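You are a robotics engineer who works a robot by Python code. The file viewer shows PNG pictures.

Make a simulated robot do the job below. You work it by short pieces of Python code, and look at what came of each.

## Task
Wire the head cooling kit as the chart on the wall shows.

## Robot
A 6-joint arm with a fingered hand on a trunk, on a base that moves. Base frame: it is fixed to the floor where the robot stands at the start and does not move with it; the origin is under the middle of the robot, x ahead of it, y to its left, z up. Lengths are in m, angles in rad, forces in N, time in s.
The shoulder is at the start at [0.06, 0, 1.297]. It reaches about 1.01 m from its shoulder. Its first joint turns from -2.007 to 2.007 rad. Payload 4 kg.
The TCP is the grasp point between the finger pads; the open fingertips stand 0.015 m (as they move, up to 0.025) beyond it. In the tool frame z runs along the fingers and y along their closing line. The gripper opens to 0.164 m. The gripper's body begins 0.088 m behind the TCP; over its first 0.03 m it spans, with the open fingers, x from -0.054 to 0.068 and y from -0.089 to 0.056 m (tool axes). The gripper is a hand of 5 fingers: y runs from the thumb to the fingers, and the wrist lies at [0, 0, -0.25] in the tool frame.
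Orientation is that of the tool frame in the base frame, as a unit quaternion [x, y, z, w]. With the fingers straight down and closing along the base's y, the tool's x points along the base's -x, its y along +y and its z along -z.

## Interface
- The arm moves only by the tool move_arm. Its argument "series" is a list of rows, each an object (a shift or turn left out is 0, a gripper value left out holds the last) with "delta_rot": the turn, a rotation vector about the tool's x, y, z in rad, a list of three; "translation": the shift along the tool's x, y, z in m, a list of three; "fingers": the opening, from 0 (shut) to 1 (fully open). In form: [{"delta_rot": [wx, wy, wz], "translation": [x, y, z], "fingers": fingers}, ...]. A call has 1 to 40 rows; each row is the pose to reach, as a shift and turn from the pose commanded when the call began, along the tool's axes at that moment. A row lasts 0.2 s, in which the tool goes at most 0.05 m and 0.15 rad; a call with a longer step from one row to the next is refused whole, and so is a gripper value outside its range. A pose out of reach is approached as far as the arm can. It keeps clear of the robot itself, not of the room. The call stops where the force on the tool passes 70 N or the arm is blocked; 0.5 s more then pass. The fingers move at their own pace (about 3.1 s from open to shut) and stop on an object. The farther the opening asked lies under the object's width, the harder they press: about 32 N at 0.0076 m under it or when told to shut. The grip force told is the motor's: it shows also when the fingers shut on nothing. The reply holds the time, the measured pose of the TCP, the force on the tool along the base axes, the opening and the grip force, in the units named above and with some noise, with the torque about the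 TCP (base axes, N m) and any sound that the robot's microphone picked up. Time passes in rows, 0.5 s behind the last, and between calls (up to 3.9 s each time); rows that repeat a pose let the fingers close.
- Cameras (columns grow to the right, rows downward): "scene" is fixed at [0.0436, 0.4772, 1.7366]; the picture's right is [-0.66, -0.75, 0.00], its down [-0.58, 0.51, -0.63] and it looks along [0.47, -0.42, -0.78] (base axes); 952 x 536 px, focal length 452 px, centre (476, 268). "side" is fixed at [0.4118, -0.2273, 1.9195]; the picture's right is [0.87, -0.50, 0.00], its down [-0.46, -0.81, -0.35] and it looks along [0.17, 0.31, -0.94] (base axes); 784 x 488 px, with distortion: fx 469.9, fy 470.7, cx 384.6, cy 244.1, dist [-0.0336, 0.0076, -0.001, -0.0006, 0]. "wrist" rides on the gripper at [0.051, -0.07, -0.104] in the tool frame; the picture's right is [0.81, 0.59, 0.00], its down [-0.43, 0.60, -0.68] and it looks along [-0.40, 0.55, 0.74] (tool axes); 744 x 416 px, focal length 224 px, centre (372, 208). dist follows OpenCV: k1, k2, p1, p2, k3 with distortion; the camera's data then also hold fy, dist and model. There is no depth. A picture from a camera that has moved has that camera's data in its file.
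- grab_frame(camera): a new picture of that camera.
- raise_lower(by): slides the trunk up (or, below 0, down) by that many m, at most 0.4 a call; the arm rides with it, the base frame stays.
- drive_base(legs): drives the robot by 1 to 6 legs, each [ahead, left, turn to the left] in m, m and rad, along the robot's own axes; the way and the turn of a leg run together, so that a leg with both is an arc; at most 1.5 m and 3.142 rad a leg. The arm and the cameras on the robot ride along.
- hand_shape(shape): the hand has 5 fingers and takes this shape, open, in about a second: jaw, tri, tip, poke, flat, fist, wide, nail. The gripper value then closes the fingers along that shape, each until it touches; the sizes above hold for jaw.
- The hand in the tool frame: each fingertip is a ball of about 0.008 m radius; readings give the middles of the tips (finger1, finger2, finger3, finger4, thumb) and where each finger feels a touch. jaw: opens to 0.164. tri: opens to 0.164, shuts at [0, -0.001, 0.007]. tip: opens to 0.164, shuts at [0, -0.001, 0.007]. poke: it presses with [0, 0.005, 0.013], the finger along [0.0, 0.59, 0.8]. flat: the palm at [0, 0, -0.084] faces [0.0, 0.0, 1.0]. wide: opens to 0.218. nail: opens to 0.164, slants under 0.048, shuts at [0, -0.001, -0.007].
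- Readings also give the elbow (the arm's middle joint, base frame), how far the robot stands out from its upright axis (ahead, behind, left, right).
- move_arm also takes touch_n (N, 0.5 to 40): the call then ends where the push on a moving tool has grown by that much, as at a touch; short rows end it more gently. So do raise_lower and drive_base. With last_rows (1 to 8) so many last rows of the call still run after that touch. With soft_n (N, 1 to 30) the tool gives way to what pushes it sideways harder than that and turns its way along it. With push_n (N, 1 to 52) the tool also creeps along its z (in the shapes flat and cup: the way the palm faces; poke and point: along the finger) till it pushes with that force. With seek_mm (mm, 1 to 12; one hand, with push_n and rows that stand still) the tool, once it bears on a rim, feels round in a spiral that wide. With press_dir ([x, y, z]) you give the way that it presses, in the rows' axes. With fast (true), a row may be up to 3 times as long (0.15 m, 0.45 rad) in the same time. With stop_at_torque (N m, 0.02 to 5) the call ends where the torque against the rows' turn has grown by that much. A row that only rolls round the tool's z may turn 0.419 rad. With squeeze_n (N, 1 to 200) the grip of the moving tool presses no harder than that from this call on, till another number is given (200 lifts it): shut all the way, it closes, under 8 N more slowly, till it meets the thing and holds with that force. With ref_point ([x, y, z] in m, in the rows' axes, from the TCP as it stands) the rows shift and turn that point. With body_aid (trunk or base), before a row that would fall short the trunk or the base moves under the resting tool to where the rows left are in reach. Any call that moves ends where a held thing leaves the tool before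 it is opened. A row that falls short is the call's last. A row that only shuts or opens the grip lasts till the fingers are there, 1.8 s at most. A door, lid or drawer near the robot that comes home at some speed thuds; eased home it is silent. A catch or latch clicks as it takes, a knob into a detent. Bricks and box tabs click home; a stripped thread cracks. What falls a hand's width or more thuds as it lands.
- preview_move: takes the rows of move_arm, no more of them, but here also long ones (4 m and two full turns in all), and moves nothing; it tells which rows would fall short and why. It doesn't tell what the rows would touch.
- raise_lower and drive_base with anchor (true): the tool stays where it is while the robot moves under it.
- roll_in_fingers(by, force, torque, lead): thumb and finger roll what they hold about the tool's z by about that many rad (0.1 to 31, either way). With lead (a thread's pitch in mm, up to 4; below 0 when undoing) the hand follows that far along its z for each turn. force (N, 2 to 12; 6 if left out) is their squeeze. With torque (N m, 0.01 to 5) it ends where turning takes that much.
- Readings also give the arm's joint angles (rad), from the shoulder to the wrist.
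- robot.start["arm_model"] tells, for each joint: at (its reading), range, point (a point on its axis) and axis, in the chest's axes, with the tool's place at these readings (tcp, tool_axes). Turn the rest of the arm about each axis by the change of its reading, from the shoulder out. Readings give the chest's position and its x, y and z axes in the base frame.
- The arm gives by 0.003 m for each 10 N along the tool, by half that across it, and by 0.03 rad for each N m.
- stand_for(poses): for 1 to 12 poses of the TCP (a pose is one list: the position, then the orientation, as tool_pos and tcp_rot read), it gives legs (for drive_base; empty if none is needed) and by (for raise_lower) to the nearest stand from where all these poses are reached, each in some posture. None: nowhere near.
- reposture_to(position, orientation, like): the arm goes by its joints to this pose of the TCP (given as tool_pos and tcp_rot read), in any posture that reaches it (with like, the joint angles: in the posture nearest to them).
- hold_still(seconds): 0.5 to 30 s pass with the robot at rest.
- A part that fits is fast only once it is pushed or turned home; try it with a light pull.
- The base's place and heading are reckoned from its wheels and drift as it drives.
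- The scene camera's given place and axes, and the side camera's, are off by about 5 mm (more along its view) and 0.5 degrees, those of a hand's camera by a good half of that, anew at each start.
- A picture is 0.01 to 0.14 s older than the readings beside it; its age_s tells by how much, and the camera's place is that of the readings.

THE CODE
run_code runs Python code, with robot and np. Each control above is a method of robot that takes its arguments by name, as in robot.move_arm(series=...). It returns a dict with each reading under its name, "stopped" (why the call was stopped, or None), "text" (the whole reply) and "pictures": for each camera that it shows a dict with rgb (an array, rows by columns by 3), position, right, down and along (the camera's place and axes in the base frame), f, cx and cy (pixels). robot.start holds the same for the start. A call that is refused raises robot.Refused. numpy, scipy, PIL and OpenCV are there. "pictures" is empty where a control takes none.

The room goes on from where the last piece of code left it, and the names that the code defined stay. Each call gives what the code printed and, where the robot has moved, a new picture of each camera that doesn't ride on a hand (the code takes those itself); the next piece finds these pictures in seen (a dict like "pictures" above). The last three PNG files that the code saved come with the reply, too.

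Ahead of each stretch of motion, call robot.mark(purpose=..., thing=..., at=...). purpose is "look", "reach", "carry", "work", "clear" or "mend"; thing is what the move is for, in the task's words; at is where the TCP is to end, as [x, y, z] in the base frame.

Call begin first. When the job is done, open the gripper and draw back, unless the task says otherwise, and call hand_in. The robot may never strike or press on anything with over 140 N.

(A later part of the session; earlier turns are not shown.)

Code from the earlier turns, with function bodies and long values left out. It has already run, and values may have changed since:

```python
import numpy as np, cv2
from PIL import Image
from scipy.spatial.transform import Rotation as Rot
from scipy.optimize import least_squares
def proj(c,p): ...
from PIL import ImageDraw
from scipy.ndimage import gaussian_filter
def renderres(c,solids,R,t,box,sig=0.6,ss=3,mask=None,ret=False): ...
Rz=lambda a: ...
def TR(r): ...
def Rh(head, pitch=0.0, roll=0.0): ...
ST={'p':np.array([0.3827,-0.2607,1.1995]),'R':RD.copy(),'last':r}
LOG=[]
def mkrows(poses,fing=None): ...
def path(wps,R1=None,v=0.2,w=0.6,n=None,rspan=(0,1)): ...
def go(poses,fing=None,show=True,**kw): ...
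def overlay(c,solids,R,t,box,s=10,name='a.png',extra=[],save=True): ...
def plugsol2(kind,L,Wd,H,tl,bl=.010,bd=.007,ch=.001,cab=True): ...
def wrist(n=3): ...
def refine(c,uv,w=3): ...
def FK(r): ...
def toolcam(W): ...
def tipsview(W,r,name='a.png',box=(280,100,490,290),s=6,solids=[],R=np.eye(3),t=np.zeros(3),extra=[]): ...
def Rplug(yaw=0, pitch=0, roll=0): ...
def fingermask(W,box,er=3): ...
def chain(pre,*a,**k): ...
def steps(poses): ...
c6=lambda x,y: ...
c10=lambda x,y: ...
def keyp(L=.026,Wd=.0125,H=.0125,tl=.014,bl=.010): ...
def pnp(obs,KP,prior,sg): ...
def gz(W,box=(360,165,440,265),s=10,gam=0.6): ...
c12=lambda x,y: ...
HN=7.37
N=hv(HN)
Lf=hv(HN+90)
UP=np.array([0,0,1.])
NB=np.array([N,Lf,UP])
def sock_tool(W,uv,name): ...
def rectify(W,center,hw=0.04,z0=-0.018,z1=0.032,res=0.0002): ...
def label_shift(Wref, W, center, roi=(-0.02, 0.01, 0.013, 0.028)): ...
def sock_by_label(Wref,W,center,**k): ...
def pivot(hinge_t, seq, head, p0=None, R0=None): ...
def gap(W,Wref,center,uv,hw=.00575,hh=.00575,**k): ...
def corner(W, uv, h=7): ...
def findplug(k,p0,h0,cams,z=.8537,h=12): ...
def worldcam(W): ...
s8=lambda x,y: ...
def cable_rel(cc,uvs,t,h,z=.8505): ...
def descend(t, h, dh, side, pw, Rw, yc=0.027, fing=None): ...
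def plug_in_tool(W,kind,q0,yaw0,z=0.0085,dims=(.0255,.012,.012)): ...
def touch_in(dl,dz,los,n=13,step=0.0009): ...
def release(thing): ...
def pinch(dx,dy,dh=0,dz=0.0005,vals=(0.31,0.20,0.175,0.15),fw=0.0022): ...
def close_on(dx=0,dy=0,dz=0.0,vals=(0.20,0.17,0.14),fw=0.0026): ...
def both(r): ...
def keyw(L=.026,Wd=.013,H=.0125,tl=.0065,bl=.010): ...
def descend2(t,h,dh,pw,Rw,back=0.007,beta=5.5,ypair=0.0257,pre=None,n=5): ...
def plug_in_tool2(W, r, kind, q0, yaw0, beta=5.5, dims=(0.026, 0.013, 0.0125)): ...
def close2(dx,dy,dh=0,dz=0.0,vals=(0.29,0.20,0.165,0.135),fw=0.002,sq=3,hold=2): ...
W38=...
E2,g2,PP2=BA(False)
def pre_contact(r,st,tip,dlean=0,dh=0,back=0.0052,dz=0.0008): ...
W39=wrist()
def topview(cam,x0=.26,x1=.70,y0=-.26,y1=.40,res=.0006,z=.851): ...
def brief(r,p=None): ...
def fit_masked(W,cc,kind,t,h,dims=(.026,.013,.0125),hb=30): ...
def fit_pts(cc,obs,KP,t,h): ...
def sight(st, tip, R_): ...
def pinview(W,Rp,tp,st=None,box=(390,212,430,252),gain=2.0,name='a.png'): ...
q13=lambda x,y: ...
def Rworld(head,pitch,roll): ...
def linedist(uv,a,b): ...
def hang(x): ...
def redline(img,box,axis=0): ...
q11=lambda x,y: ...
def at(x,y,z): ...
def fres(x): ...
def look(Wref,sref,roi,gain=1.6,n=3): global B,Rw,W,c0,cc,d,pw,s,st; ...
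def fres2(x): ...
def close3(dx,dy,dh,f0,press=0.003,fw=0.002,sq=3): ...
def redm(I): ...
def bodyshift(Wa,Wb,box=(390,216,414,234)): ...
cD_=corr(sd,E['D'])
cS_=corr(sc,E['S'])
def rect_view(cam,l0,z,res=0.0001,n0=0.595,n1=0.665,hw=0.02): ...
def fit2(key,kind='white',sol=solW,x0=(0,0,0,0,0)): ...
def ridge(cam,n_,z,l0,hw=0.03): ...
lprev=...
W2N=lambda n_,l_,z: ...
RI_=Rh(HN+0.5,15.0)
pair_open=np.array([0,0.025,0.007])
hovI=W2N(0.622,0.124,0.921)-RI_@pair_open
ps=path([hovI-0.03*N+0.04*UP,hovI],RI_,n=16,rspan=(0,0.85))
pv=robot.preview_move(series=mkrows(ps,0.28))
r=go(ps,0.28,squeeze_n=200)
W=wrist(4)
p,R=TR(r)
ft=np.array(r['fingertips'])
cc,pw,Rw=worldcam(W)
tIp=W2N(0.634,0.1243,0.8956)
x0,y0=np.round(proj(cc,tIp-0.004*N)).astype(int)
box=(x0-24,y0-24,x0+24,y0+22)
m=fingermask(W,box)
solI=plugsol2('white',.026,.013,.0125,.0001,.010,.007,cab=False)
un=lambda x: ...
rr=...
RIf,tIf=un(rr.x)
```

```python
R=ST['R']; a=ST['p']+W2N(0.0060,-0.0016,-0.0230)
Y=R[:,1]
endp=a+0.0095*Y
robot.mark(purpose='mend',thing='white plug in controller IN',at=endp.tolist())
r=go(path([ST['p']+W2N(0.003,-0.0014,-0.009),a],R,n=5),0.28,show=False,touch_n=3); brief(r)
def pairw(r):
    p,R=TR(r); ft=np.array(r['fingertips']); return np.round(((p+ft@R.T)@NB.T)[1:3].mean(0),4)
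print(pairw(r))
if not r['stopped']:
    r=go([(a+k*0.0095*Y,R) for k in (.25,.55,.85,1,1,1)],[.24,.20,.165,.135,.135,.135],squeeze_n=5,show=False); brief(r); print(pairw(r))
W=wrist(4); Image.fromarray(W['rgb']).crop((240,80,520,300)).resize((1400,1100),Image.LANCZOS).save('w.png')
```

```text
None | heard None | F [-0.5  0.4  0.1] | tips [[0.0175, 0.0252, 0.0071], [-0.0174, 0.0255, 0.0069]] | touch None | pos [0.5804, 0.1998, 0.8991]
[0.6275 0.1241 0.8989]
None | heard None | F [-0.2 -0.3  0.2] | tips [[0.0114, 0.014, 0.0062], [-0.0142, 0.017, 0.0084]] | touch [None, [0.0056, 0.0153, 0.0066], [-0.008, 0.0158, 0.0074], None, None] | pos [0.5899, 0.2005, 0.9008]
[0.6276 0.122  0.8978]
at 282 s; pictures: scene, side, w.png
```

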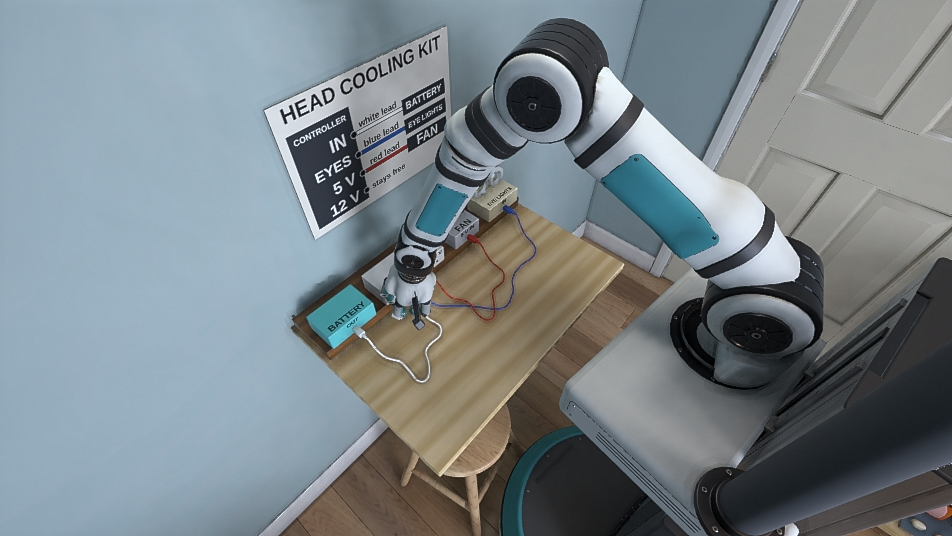

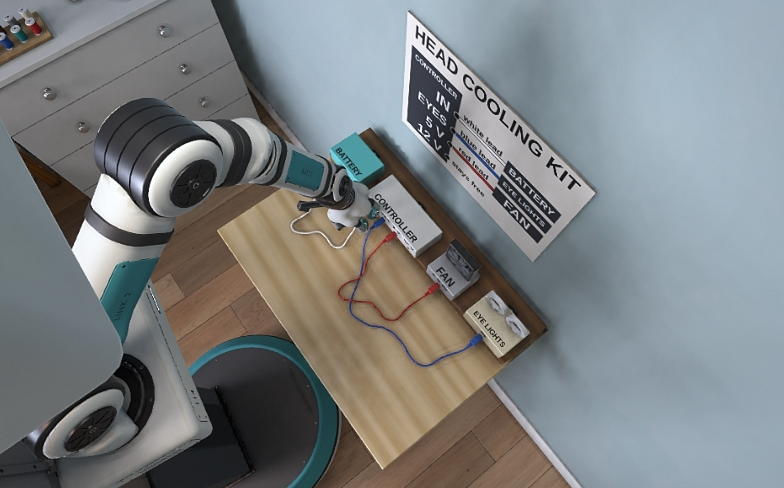

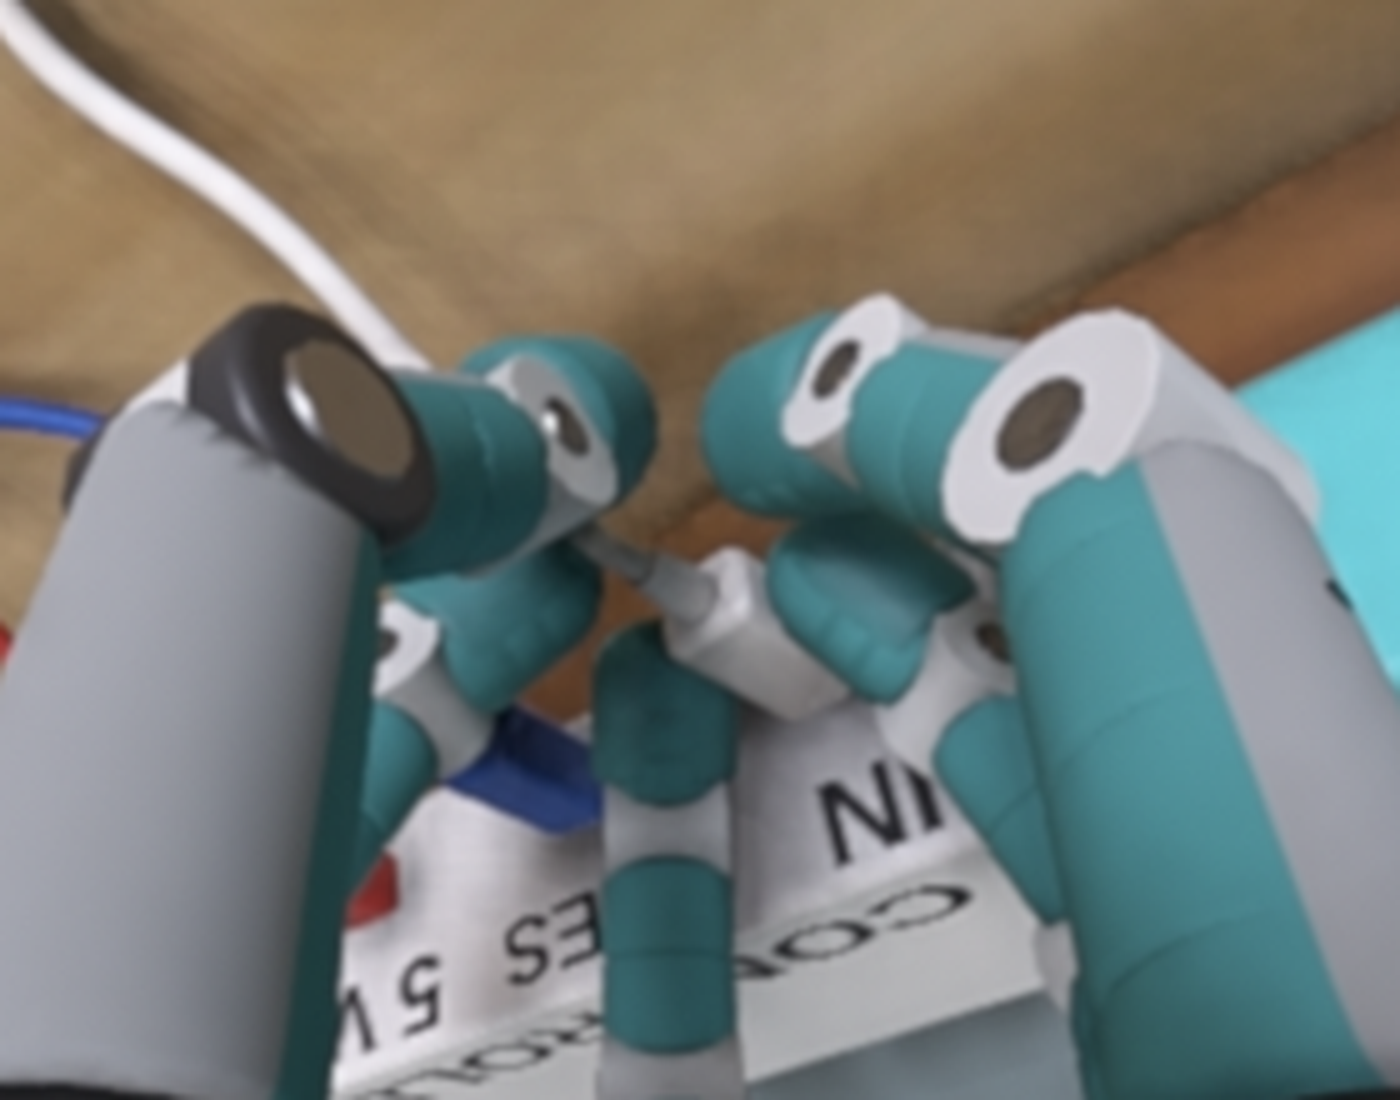

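```python
cc,pw,Rw=worldcam(W)
def fitI(W,cc,t0_,yaw0,name='b.png'):
    x0,y0=np.round(proj(cc,t0_-0.004*N)).astype(int); box=(x0-28,y0-26,x0+26,y0+24); m=fingermask(W,box)
    un=lambda x:(Rz(np.radians(HN+yaw0+2*x[2]))@Rot.from_rotvec([0,-np.radians(2*x[3]),0]).as_matrix(),t0_+1e-3*(x[0]*Lf+x[1]*UP))
    best=None
    for y_ in (-3,0,3):
        rr=least_squares(lambda x:renderres(cc,solI,*un(x),box,sig=.6,mask=m),np.array([0,0,y_,0])+.01,loss='soft_l1',f_scale=8,max_nfev=30)
        R_,t_=un(rr.x); print('cost %.0f'%rr.cost,'centre',np.round(NB@t_,4),'yaw %.1f pitch %.1f'%(yaw0+2*rr.x[2],2*rr.x[3]),'nose',np.round(NB@(t_+R_@[.013,0,0]),4))
        if best is None or rr.cost<best[0]: best=(rr.cost,R_,t_)
    overlay(cc,solI,best[1],best[2],box,18,name=name); return best[1:]
Rf,tf=fitI(W,cc,W2N(0.634,0.1225,0.8952),8)
ft=np.array(r['fingertips']); print('pair (camera frame)',((pw+ft@Rw.T)@NB.T)[1:3])
Image.fromarray(rectify(W,PP2['sIN'],hw=.02,z0=-.015,z1=.025,res=.00005)).save('a.png')
```

```text
cost 212708 centre [0.634  0.1205 0.8936] yaw -7.2 pitch -15.2 nose [0.6464 0.1189 0.8902]
cost 198371 centre [0.634  0.1211 0.8953] yaw 8.9 pitch -0.4 nose [0.6468 0.1232 0.8952]
cost 198373 centre [0.634  0.1212 0.8953] yaw 9.1 pitch -0.3 nose [0.6468 0.1232 0.8953]
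pair (camera frame) [[0.6238 0.1332 0.8972]
 [0.6276 0.1077 0.8959]]
at 282 s; pictures: b.png, a.png
```

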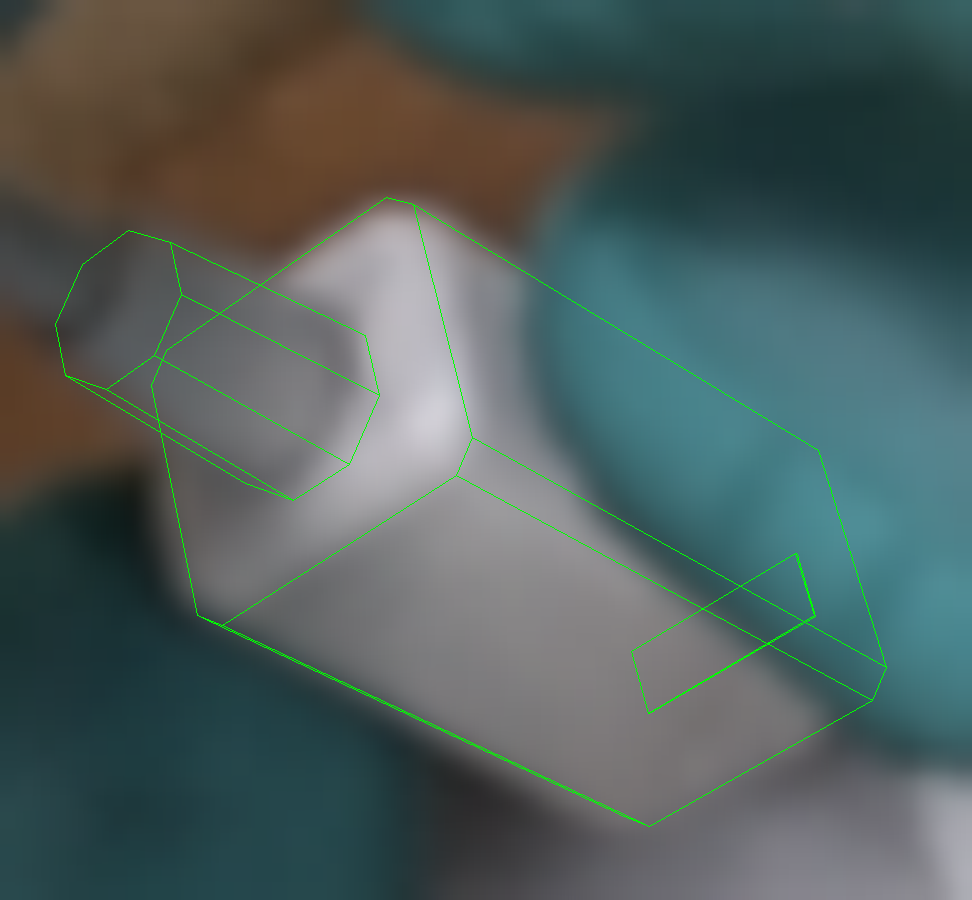

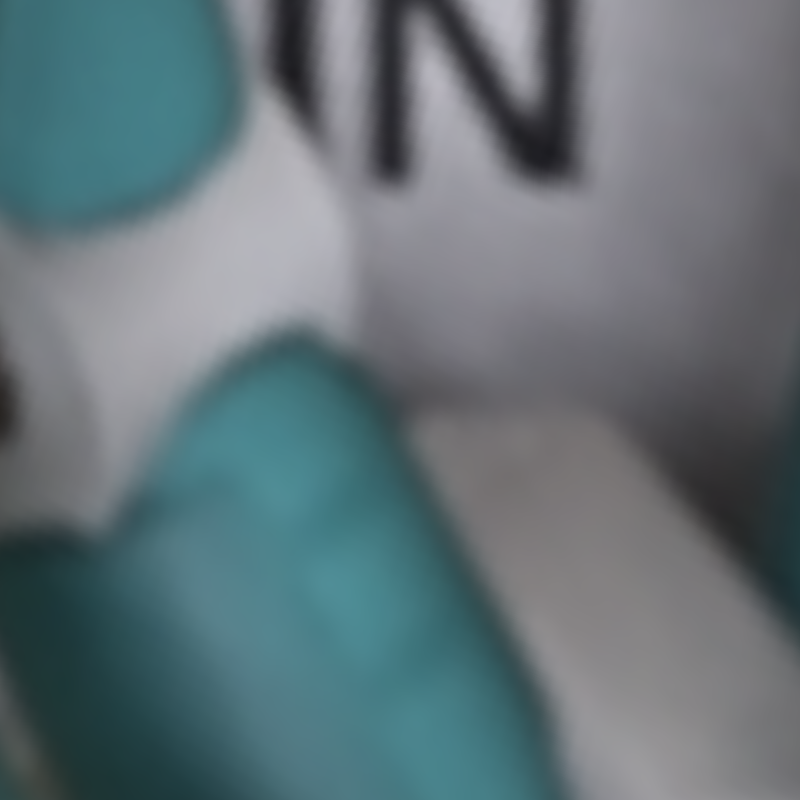

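```python
hg=np.array([0,.0155,.007]); H0=ST['p']+ST['R']@hg
seq=[(0.3,1.3,0.4,15.4,0.0),(0.7,2.6,0.9,15.8,-0.6),(1.3,3.4,1.4,16.2,-1.2)]+[(1.3+1.1*i,3.5,1.6+0.1*i,16.5,-1.5) for i in range(1,9)]
ps=[]
for dn,dl,dz,le,dh in seq:
    R=Rh(HN+dh,le); ps.append((H0+1e-3*W2N(dn,dl,dz)-R@hg,R))
robot.mark(purpose='mend',thing='white plug in controller IN',at=ps[-1][0].tolist())
r=go(ps,0.135,touch_n=13,show=False); brief(r); print(pairw(r),r['torque'])
W=wrist(4); Image.fromarray(W['rgb']).crop((240,80,520,300)).resize((1400,1100),Image.LANCZOS).save('w.png')
```

```text
None | heard None | F [-12.   -0.5   0.1] | tips [[0.0114, 0.014, 0.0062], [-0.0127, 0.0132, 0.0062]] | touch [None, [0.0067, 0.0139, 0.0069], [-0.0067, 0.0127, 0.006], None, None] | pos [0.5939, 0.204, 0.9023]
[0.6299 0.1252 0.9002] [0.0, -0.01, 0.02]
at 285 s; pictures: scene, side, w.png
```

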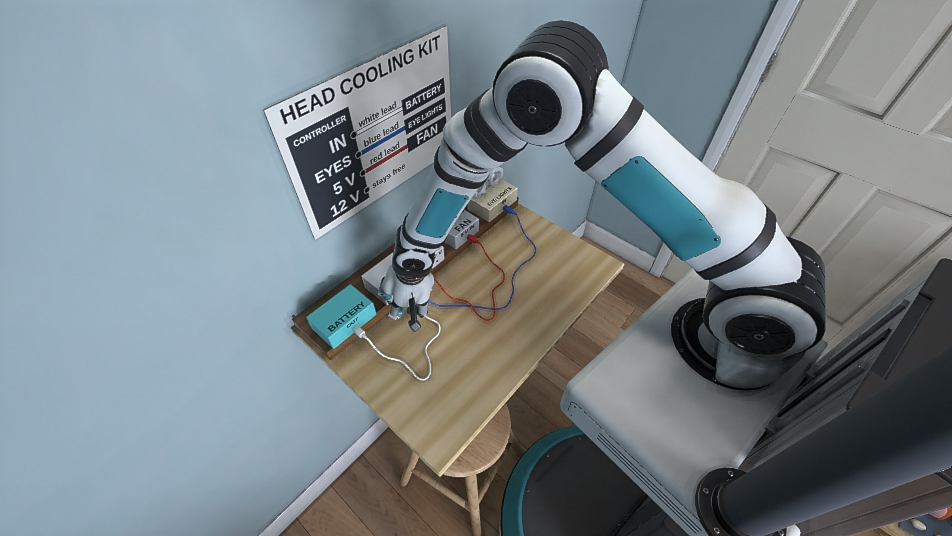

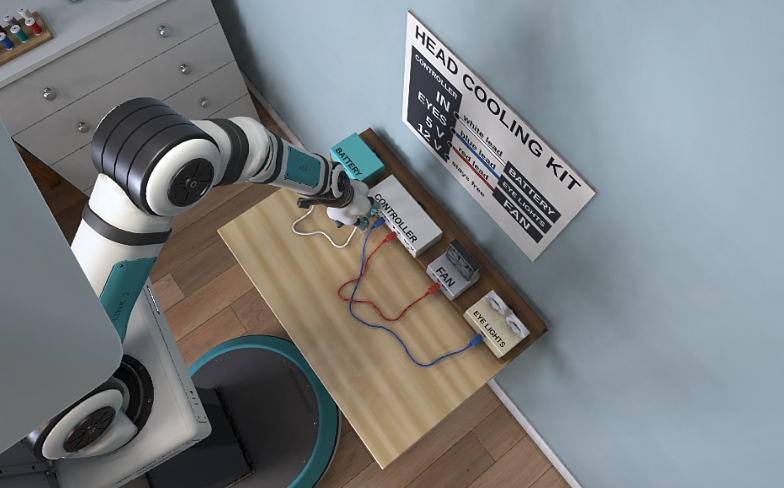

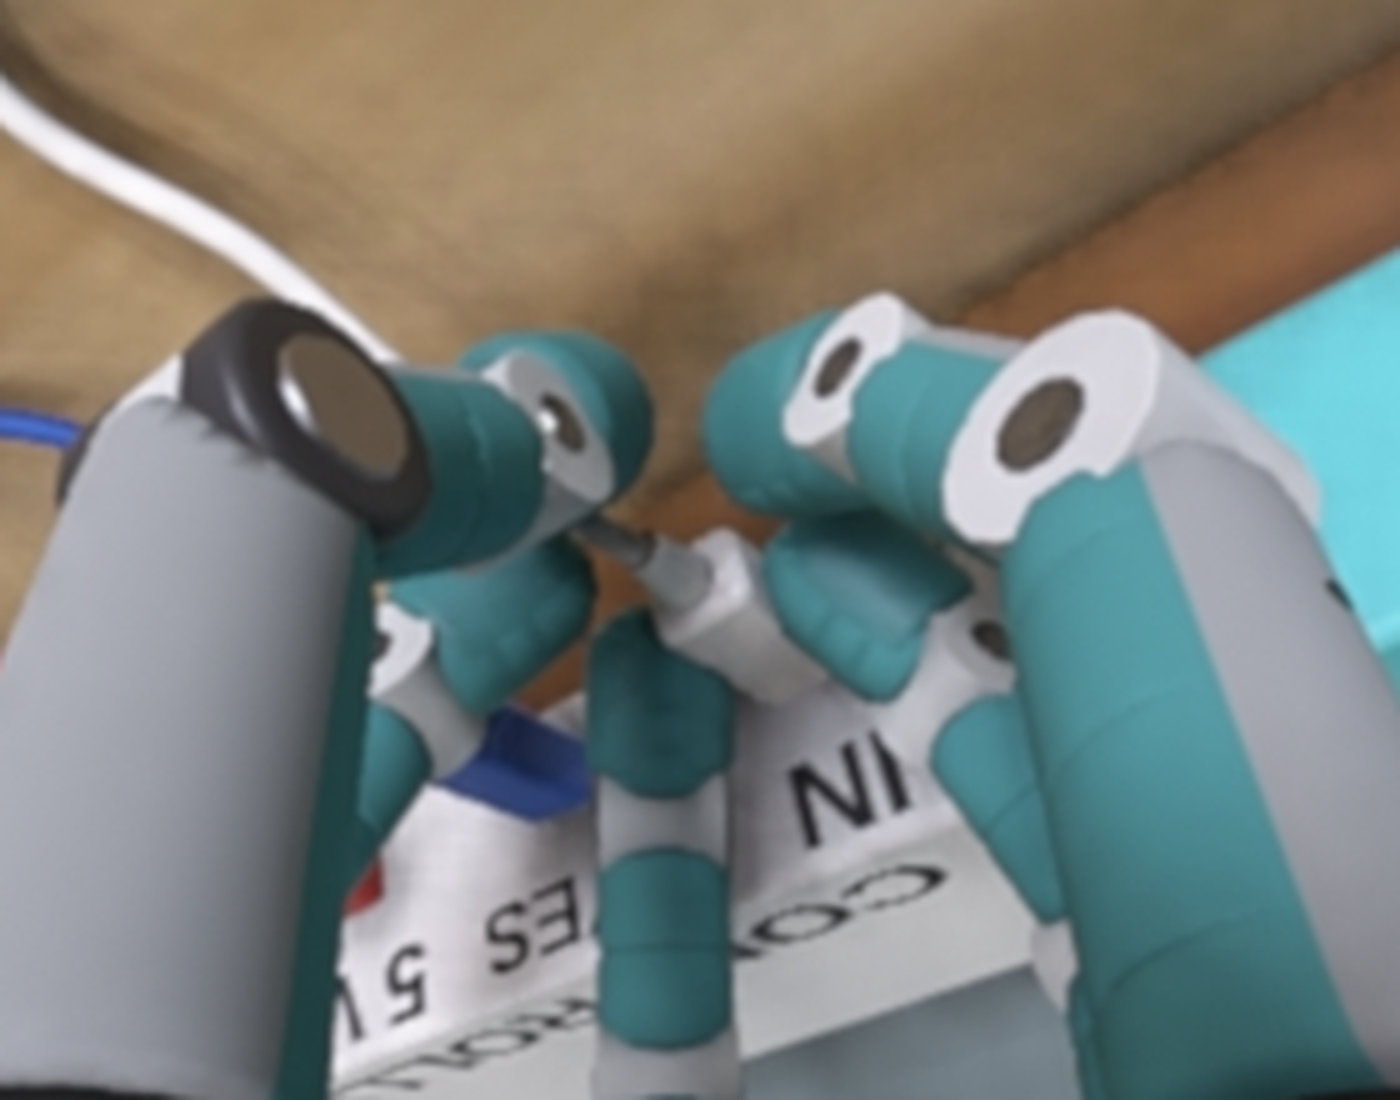

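```python
WI2=W; cc,pw,Rw=worldcam(W)
Rf,tf=fitI(W,cc,W2N(0.6365,0.1245,0.8952),2)
ims=[rectify(Wk,PP2['sIN'],hw=.015,z0=-.010,z1=.030,res=.00005) for Wk in (W38,W39,WI2)]
I=Image.fromarray(np.clip((np.hstack(ims)-5.)*1.4,0,255).astype(np.uint8)); dr=ImageDraw.Draw(I)
for x in (300,900,1500): dr.line([x-10,600,x+10,600],fill='red'); dr.line([x,590,x,610],fill='red')
I.save('a.png')
```

```text
cost 216609 centre [0.6365 0.1262 0.8974] yaw 9.8 pitch 3.9 nose [0.6493 0.1284 0.8983]
cost 216604 centre [0.6365 0.1262 0.8974] yaw 9.8 pitch 3.9 nose [0.6493 0.1284 0.8983]
cost 216605 centre [0.6365 0.1262 0.8974] yaw 9.9 pitch 3.8 nose [0.6493 0.1284 0.8983]
at 285 s; pictures: b.png, a.png
```

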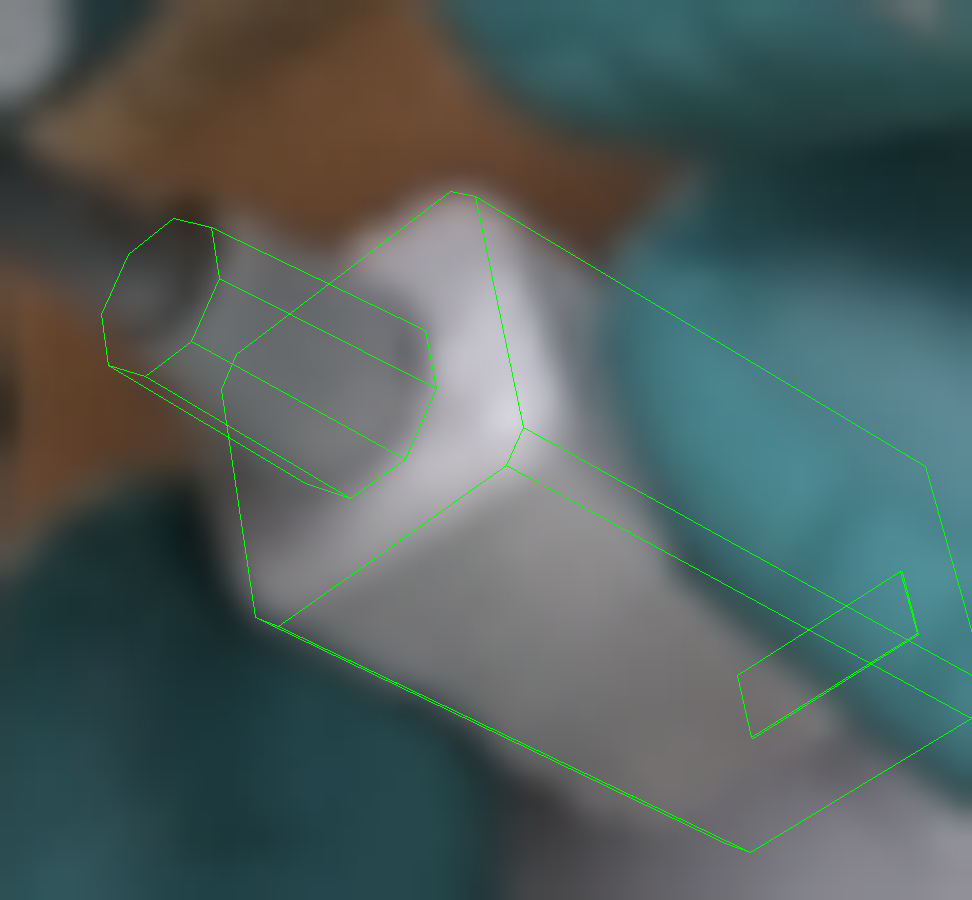

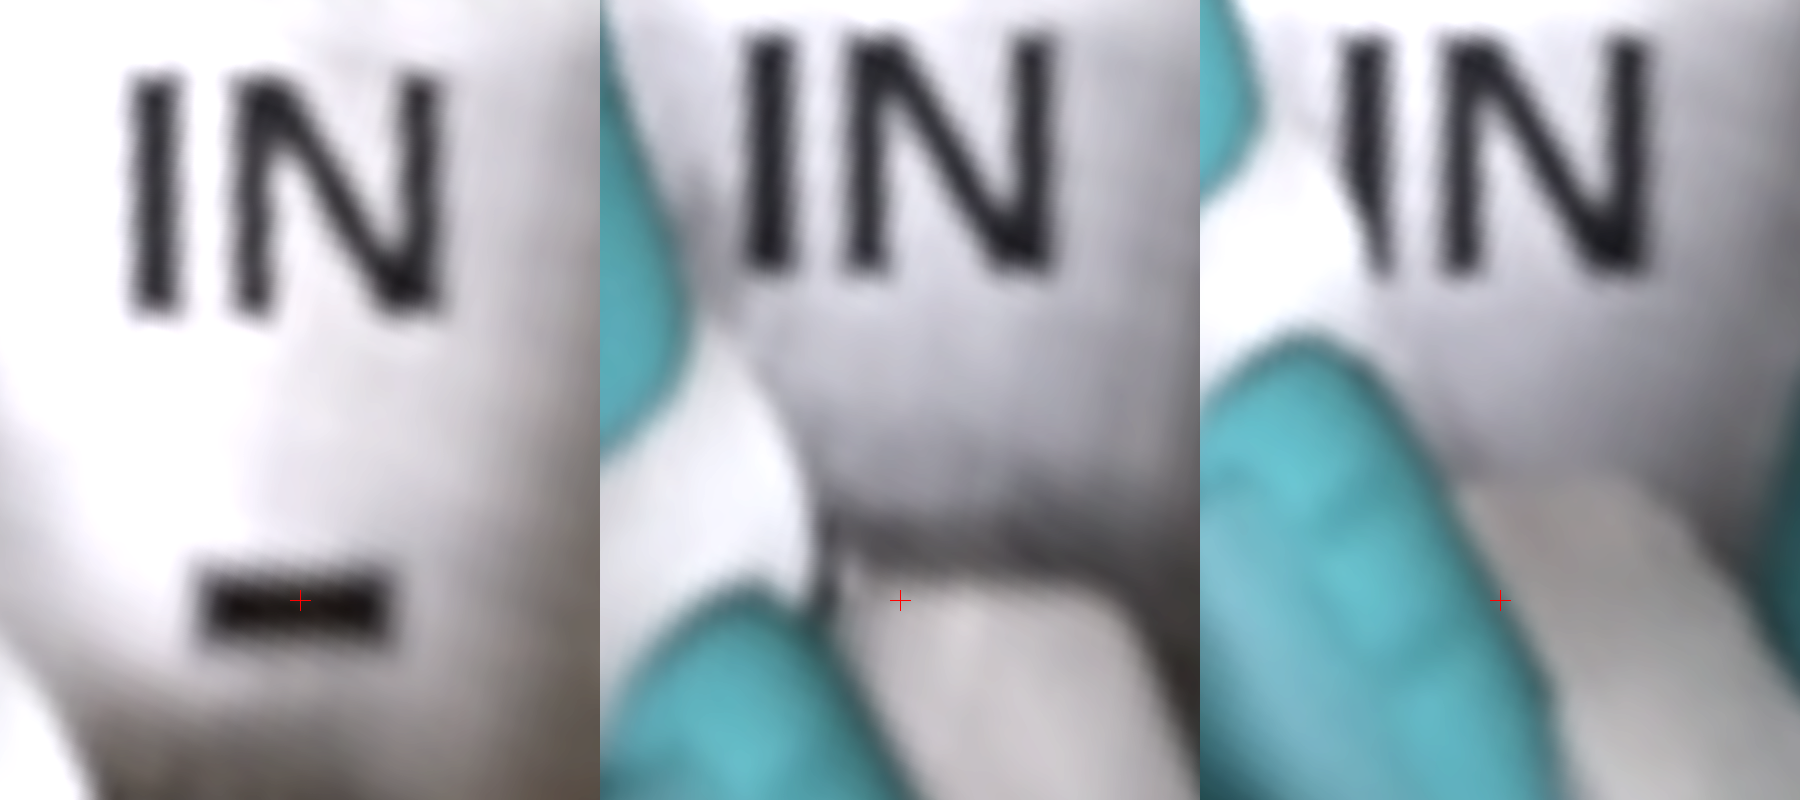

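```python
W=wrist(10); WI2=W; cc,pw,Rw=worldcam(W)
d_,s_=label_shift(W38,W,PP2['sIN'],roi=(-0.009,0.004,0.013,0.028)); print('label shift',NB@d_,s_)
sI=PP2['sIN']+d_-0.0003*UP
box=(352,172,422,236)
def draw(R_,t_,sol=solI):
    return overlay(cc2,sol,R_,t_,box,13,save=False)
g=np.clip(((W['rgb']/255.)**0.75-0.15)*1.5*255,0,255).astype(np.uint8); cc2=dict(cc); cc2['rgb']=g
raw=Image.fromarray(g).crop(box).resize((70*13,64*13),Image.BICUBIC)
A=draw(Rz(np.radians(HN)),sI-0.013*N)
C=Image.new('RGB',(raw.width*2,raw.height)); C.paste(raw,(0,0)); C.paste(A,(raw.width,0)); C.save('a.png')
Rq=Rz(np.radians(HN+6)); B=draw(Rq,sI-0.0145*Rq[:,0]); A=draw(Rz(np.radians(HN)),sI-0.015*N)
C=Image.new('RGB',(raw.width*2,raw.height)); C.paste(A,(0,0)); C.paste(B,(raw.width,0)); C.save('b.png')
```

```text
label shift [ 0.     -0.0004  0.002 ] 0.99092495
at 285 s; pictures: a.png, b.png
```

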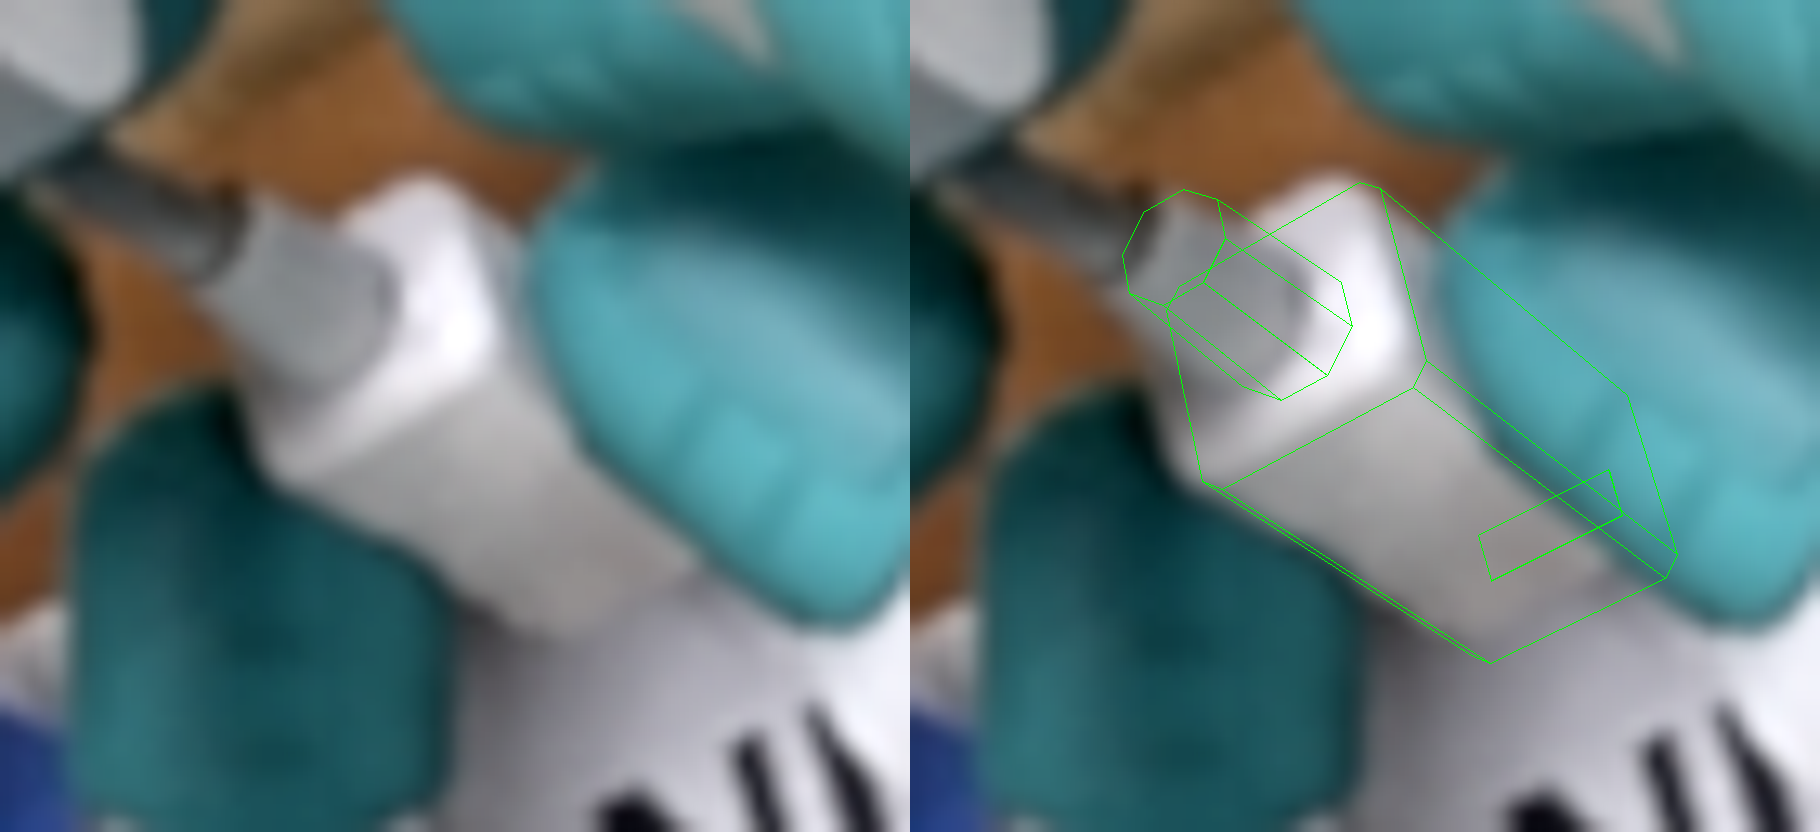

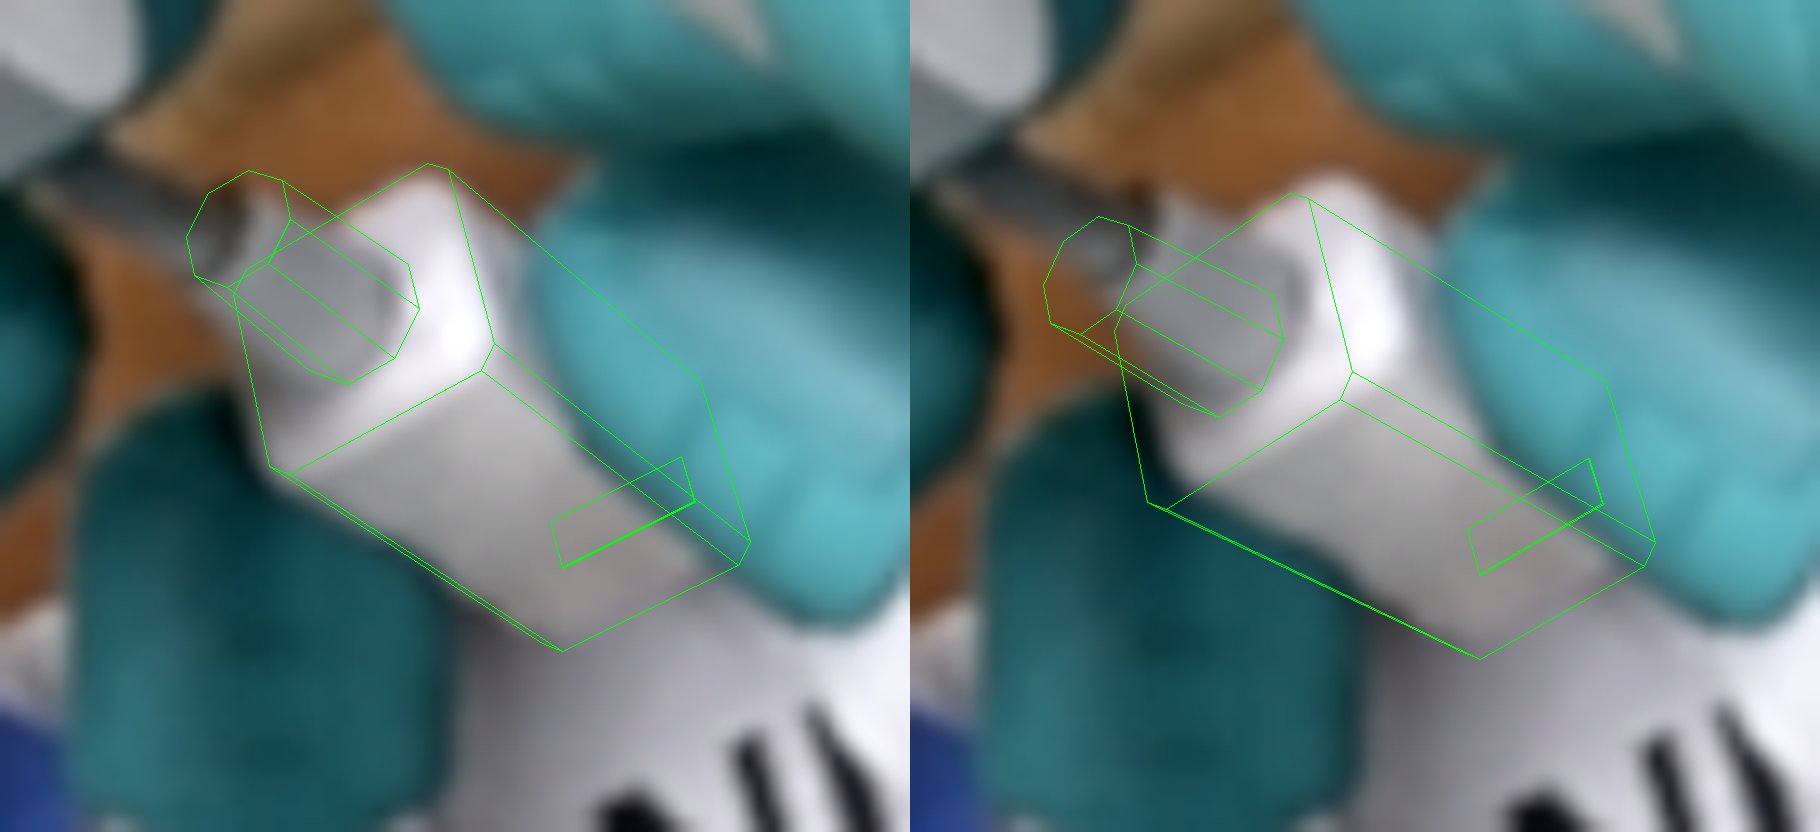

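```python
p=ST['p'].copy(); R=ST['R']
ps=[(p+1e-3*W2N(0.9*i,0.1*i,0.1*i),R) for i in range(1,5)]
robot.mark(purpose='mend',thing='white plug in controller IN',at=ps[-1][0].tolist())
r=go(ps,0.135,touch_n=9,show=False); brief(r); print(pairw(r),r['torque'])
def lookI():
    global W,cc,cc2,sI
    W=wrist(8); cc,pw,Rw=worldcam(W)
    d_,s_=label_shift(W38,W,PP2['sIN'],roi=(-0.009,0.004,0.013,0.028)); print('label shift',NB@d_,s_)
    sI=PP2['sIN']+d_-0.0003*UP
    g=np.clip(((W['rgb']/255.)**0.75-0.15)*1.5*255,0,255).astype(np.uint8); cc2=dict(cc); cc2['rgb']=g
    u=np.round(proj(cc,sI-0.015*N)).astype(int); bx=(u[0]-38,u[1]-32,u[0]+32,u[1]+32)
    A=overlay(cc2,solI,Rz(np.radians(HN)),sI-0.013*N,bx,13,save=False); raw=Image.fromarray(g).crop(bx).resize((70*13,64*13),Image.BICUBIC)
    C=Image.new('RGB',(raw.width*2,raw.height)); C.paste(raw,(0,0)); C.paste(A,(raw.width,0)); C.save('a.png')
lookI()
```

```text
stopped in row 4: the force on the tool changed by as much as was asked; the commanded pose now lies on the row's line, as far along as the tool got | heard None | F [-11.5  -0.5   0.6] | tips [[0.0128, 0.0184, 0.0073], [-0.0121, 0.0182, 0.0073]] | touch [None, [0.0073, 0.0183, 0.0065], [-0.0071, 0.0174, 0.0086], None, None] | pos [0.5913, 0.2028, 0.9016]
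[0.632  0.1253 0.8998] [-0.01, -0.08, 0.03]
label shift [ 0.    -0.001  0.001] 0.9883443
at 287 s; pictures: scene, side, a.png
```

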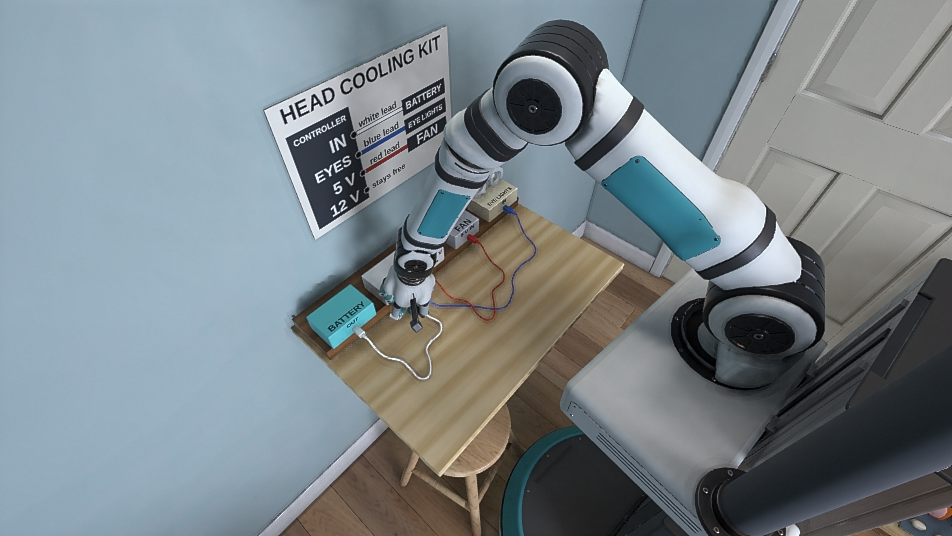

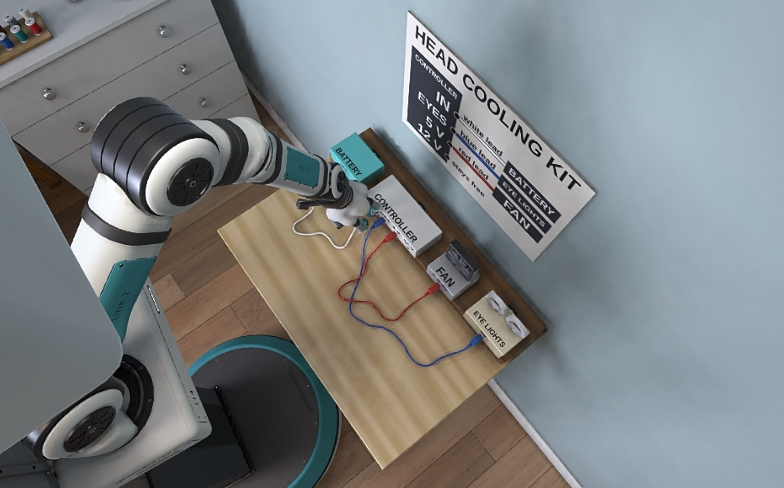

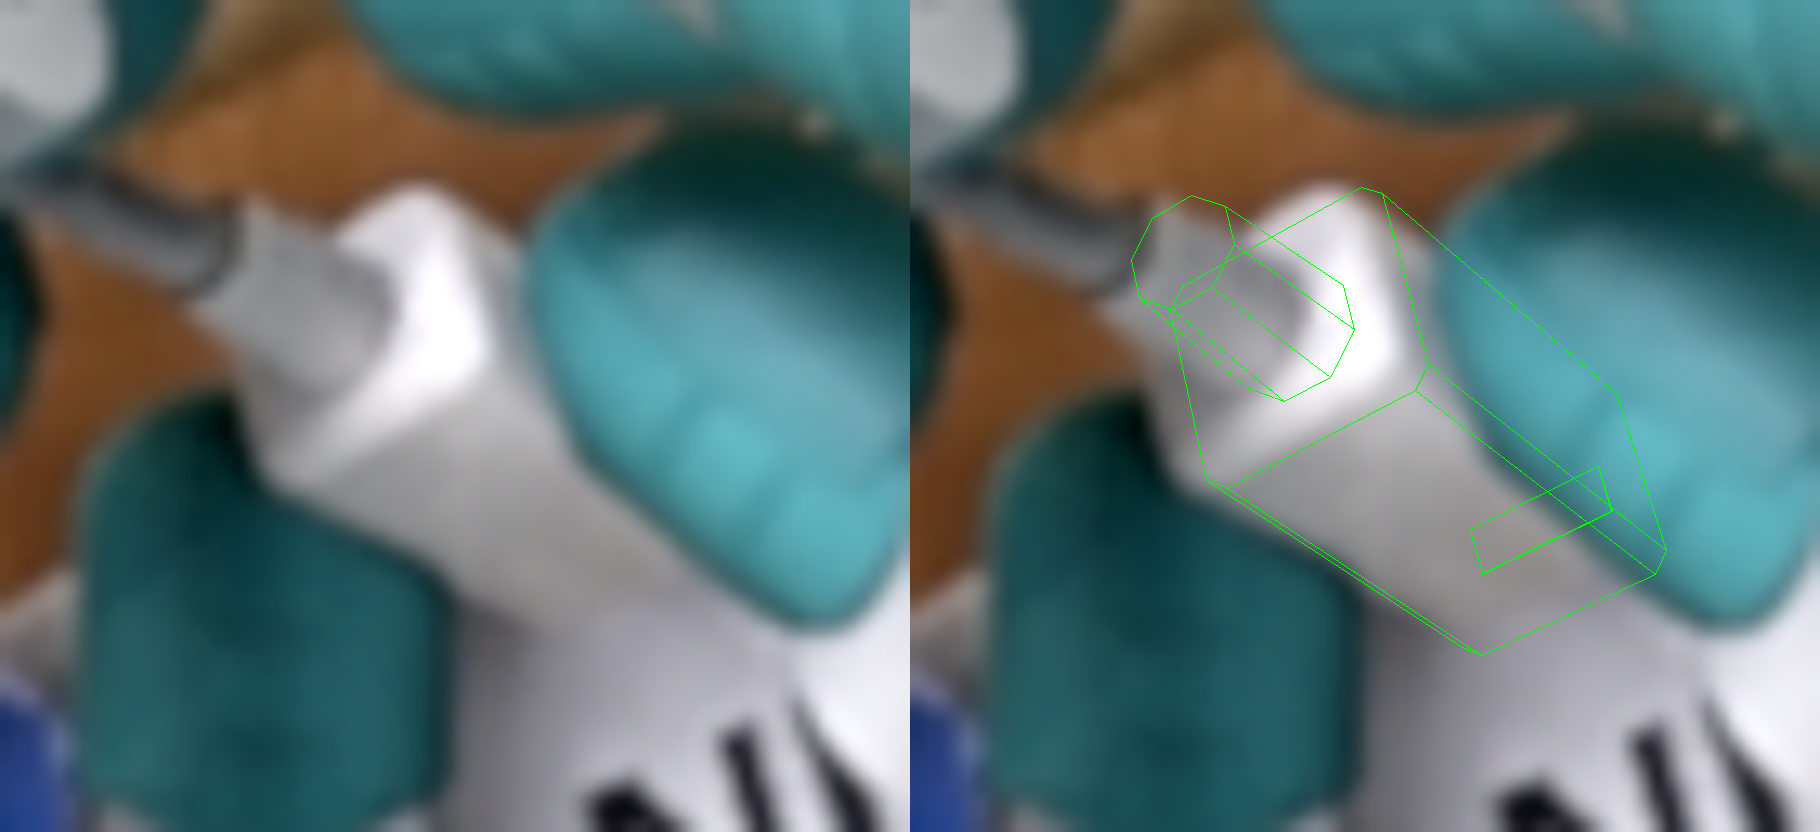

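```python
p=ST['p'].copy(); R=ST['R']; print(NB@p, r['text'])
ps=[(p+1e-3*W2N(-0.6*i,0,0),R) for i in range(1,11)]
robot.mark(purpose='work',thing='white plug in controller IN',at=ps[-1][0].tolist())
r=go(ps,0.135,touch_n=13.5,show=False); brief(r); print(pairw(r),r['torque'])
lookI()
```

```text
[0.6124 0.1253 0.9016] time_s: 286.6
tool_pos: [0.5913, 0.2028, 0.9016]
tcp_rot: [0.658, 0.739, 0.105, 0.097]
force: [-11.3, -2.0, 0.6]
torque: [-0.01, -0.08, 0.03]
width: 0.0225
finger_force: 0.0
shape: jaw
fingertips: [[0.0173, -0.0066, 0.0063], [0.0128, 0.0184, 0.0073], [-0.0121, 0.0182, 0.0073], [-0.0178, -0.0057, 0.0058], [0.0001, -0.0167, 0.0062]]
touch: [-, [0.0073, 0.0183, 0.0065], [-0.0071, 0.0174, 0.0086], -, -]
joint angles: [-0.398, 0.874, 0.0, 1.838, -0.508, 0.173, 0.775]
elbow: [0.3311, 0.1132, 1.4926]
joints allow a turn about the tool's z of: [2.269, -3.84]
trunk travel left (down, up): [-0.825, 0.165]
robot x, y, heading: [0.002, -0.0023, -0.0]
stands out: [0.64, 0.308, 0.308, 0.308]
chest position: [0.0012, 0.0018, 1.2959]
chest axes: [[1.0, -0.0001, -0.0004], [0.0001, 1.0, -0.0014], [0.0004, 0.0014, 1.0]]
stopped in row 4: the force on the tool changed by as much as was asked; the commanded pose now lies on the row's line, as far along as the tool got
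None | heard None | F [ 2.5 -0.8 -1.2] | tips [[0.0118, 0.0182, 0.0062], [-0.0121, 0.0182, 0.0073]] | touch [None, [0.0073, 0.0186, 0.0072], [-0.0072, 0.0173, 0.0081], None, None] | pos [0.5898, 0.2033, 0.9014]
[0.6304 0.1253 0.9002] [-0.04, 0.04, -0.03]
label shift [ 0.     -0.0004  0.0022] 0.98729897
at 289 s; pictures: scene, side, a.png
```

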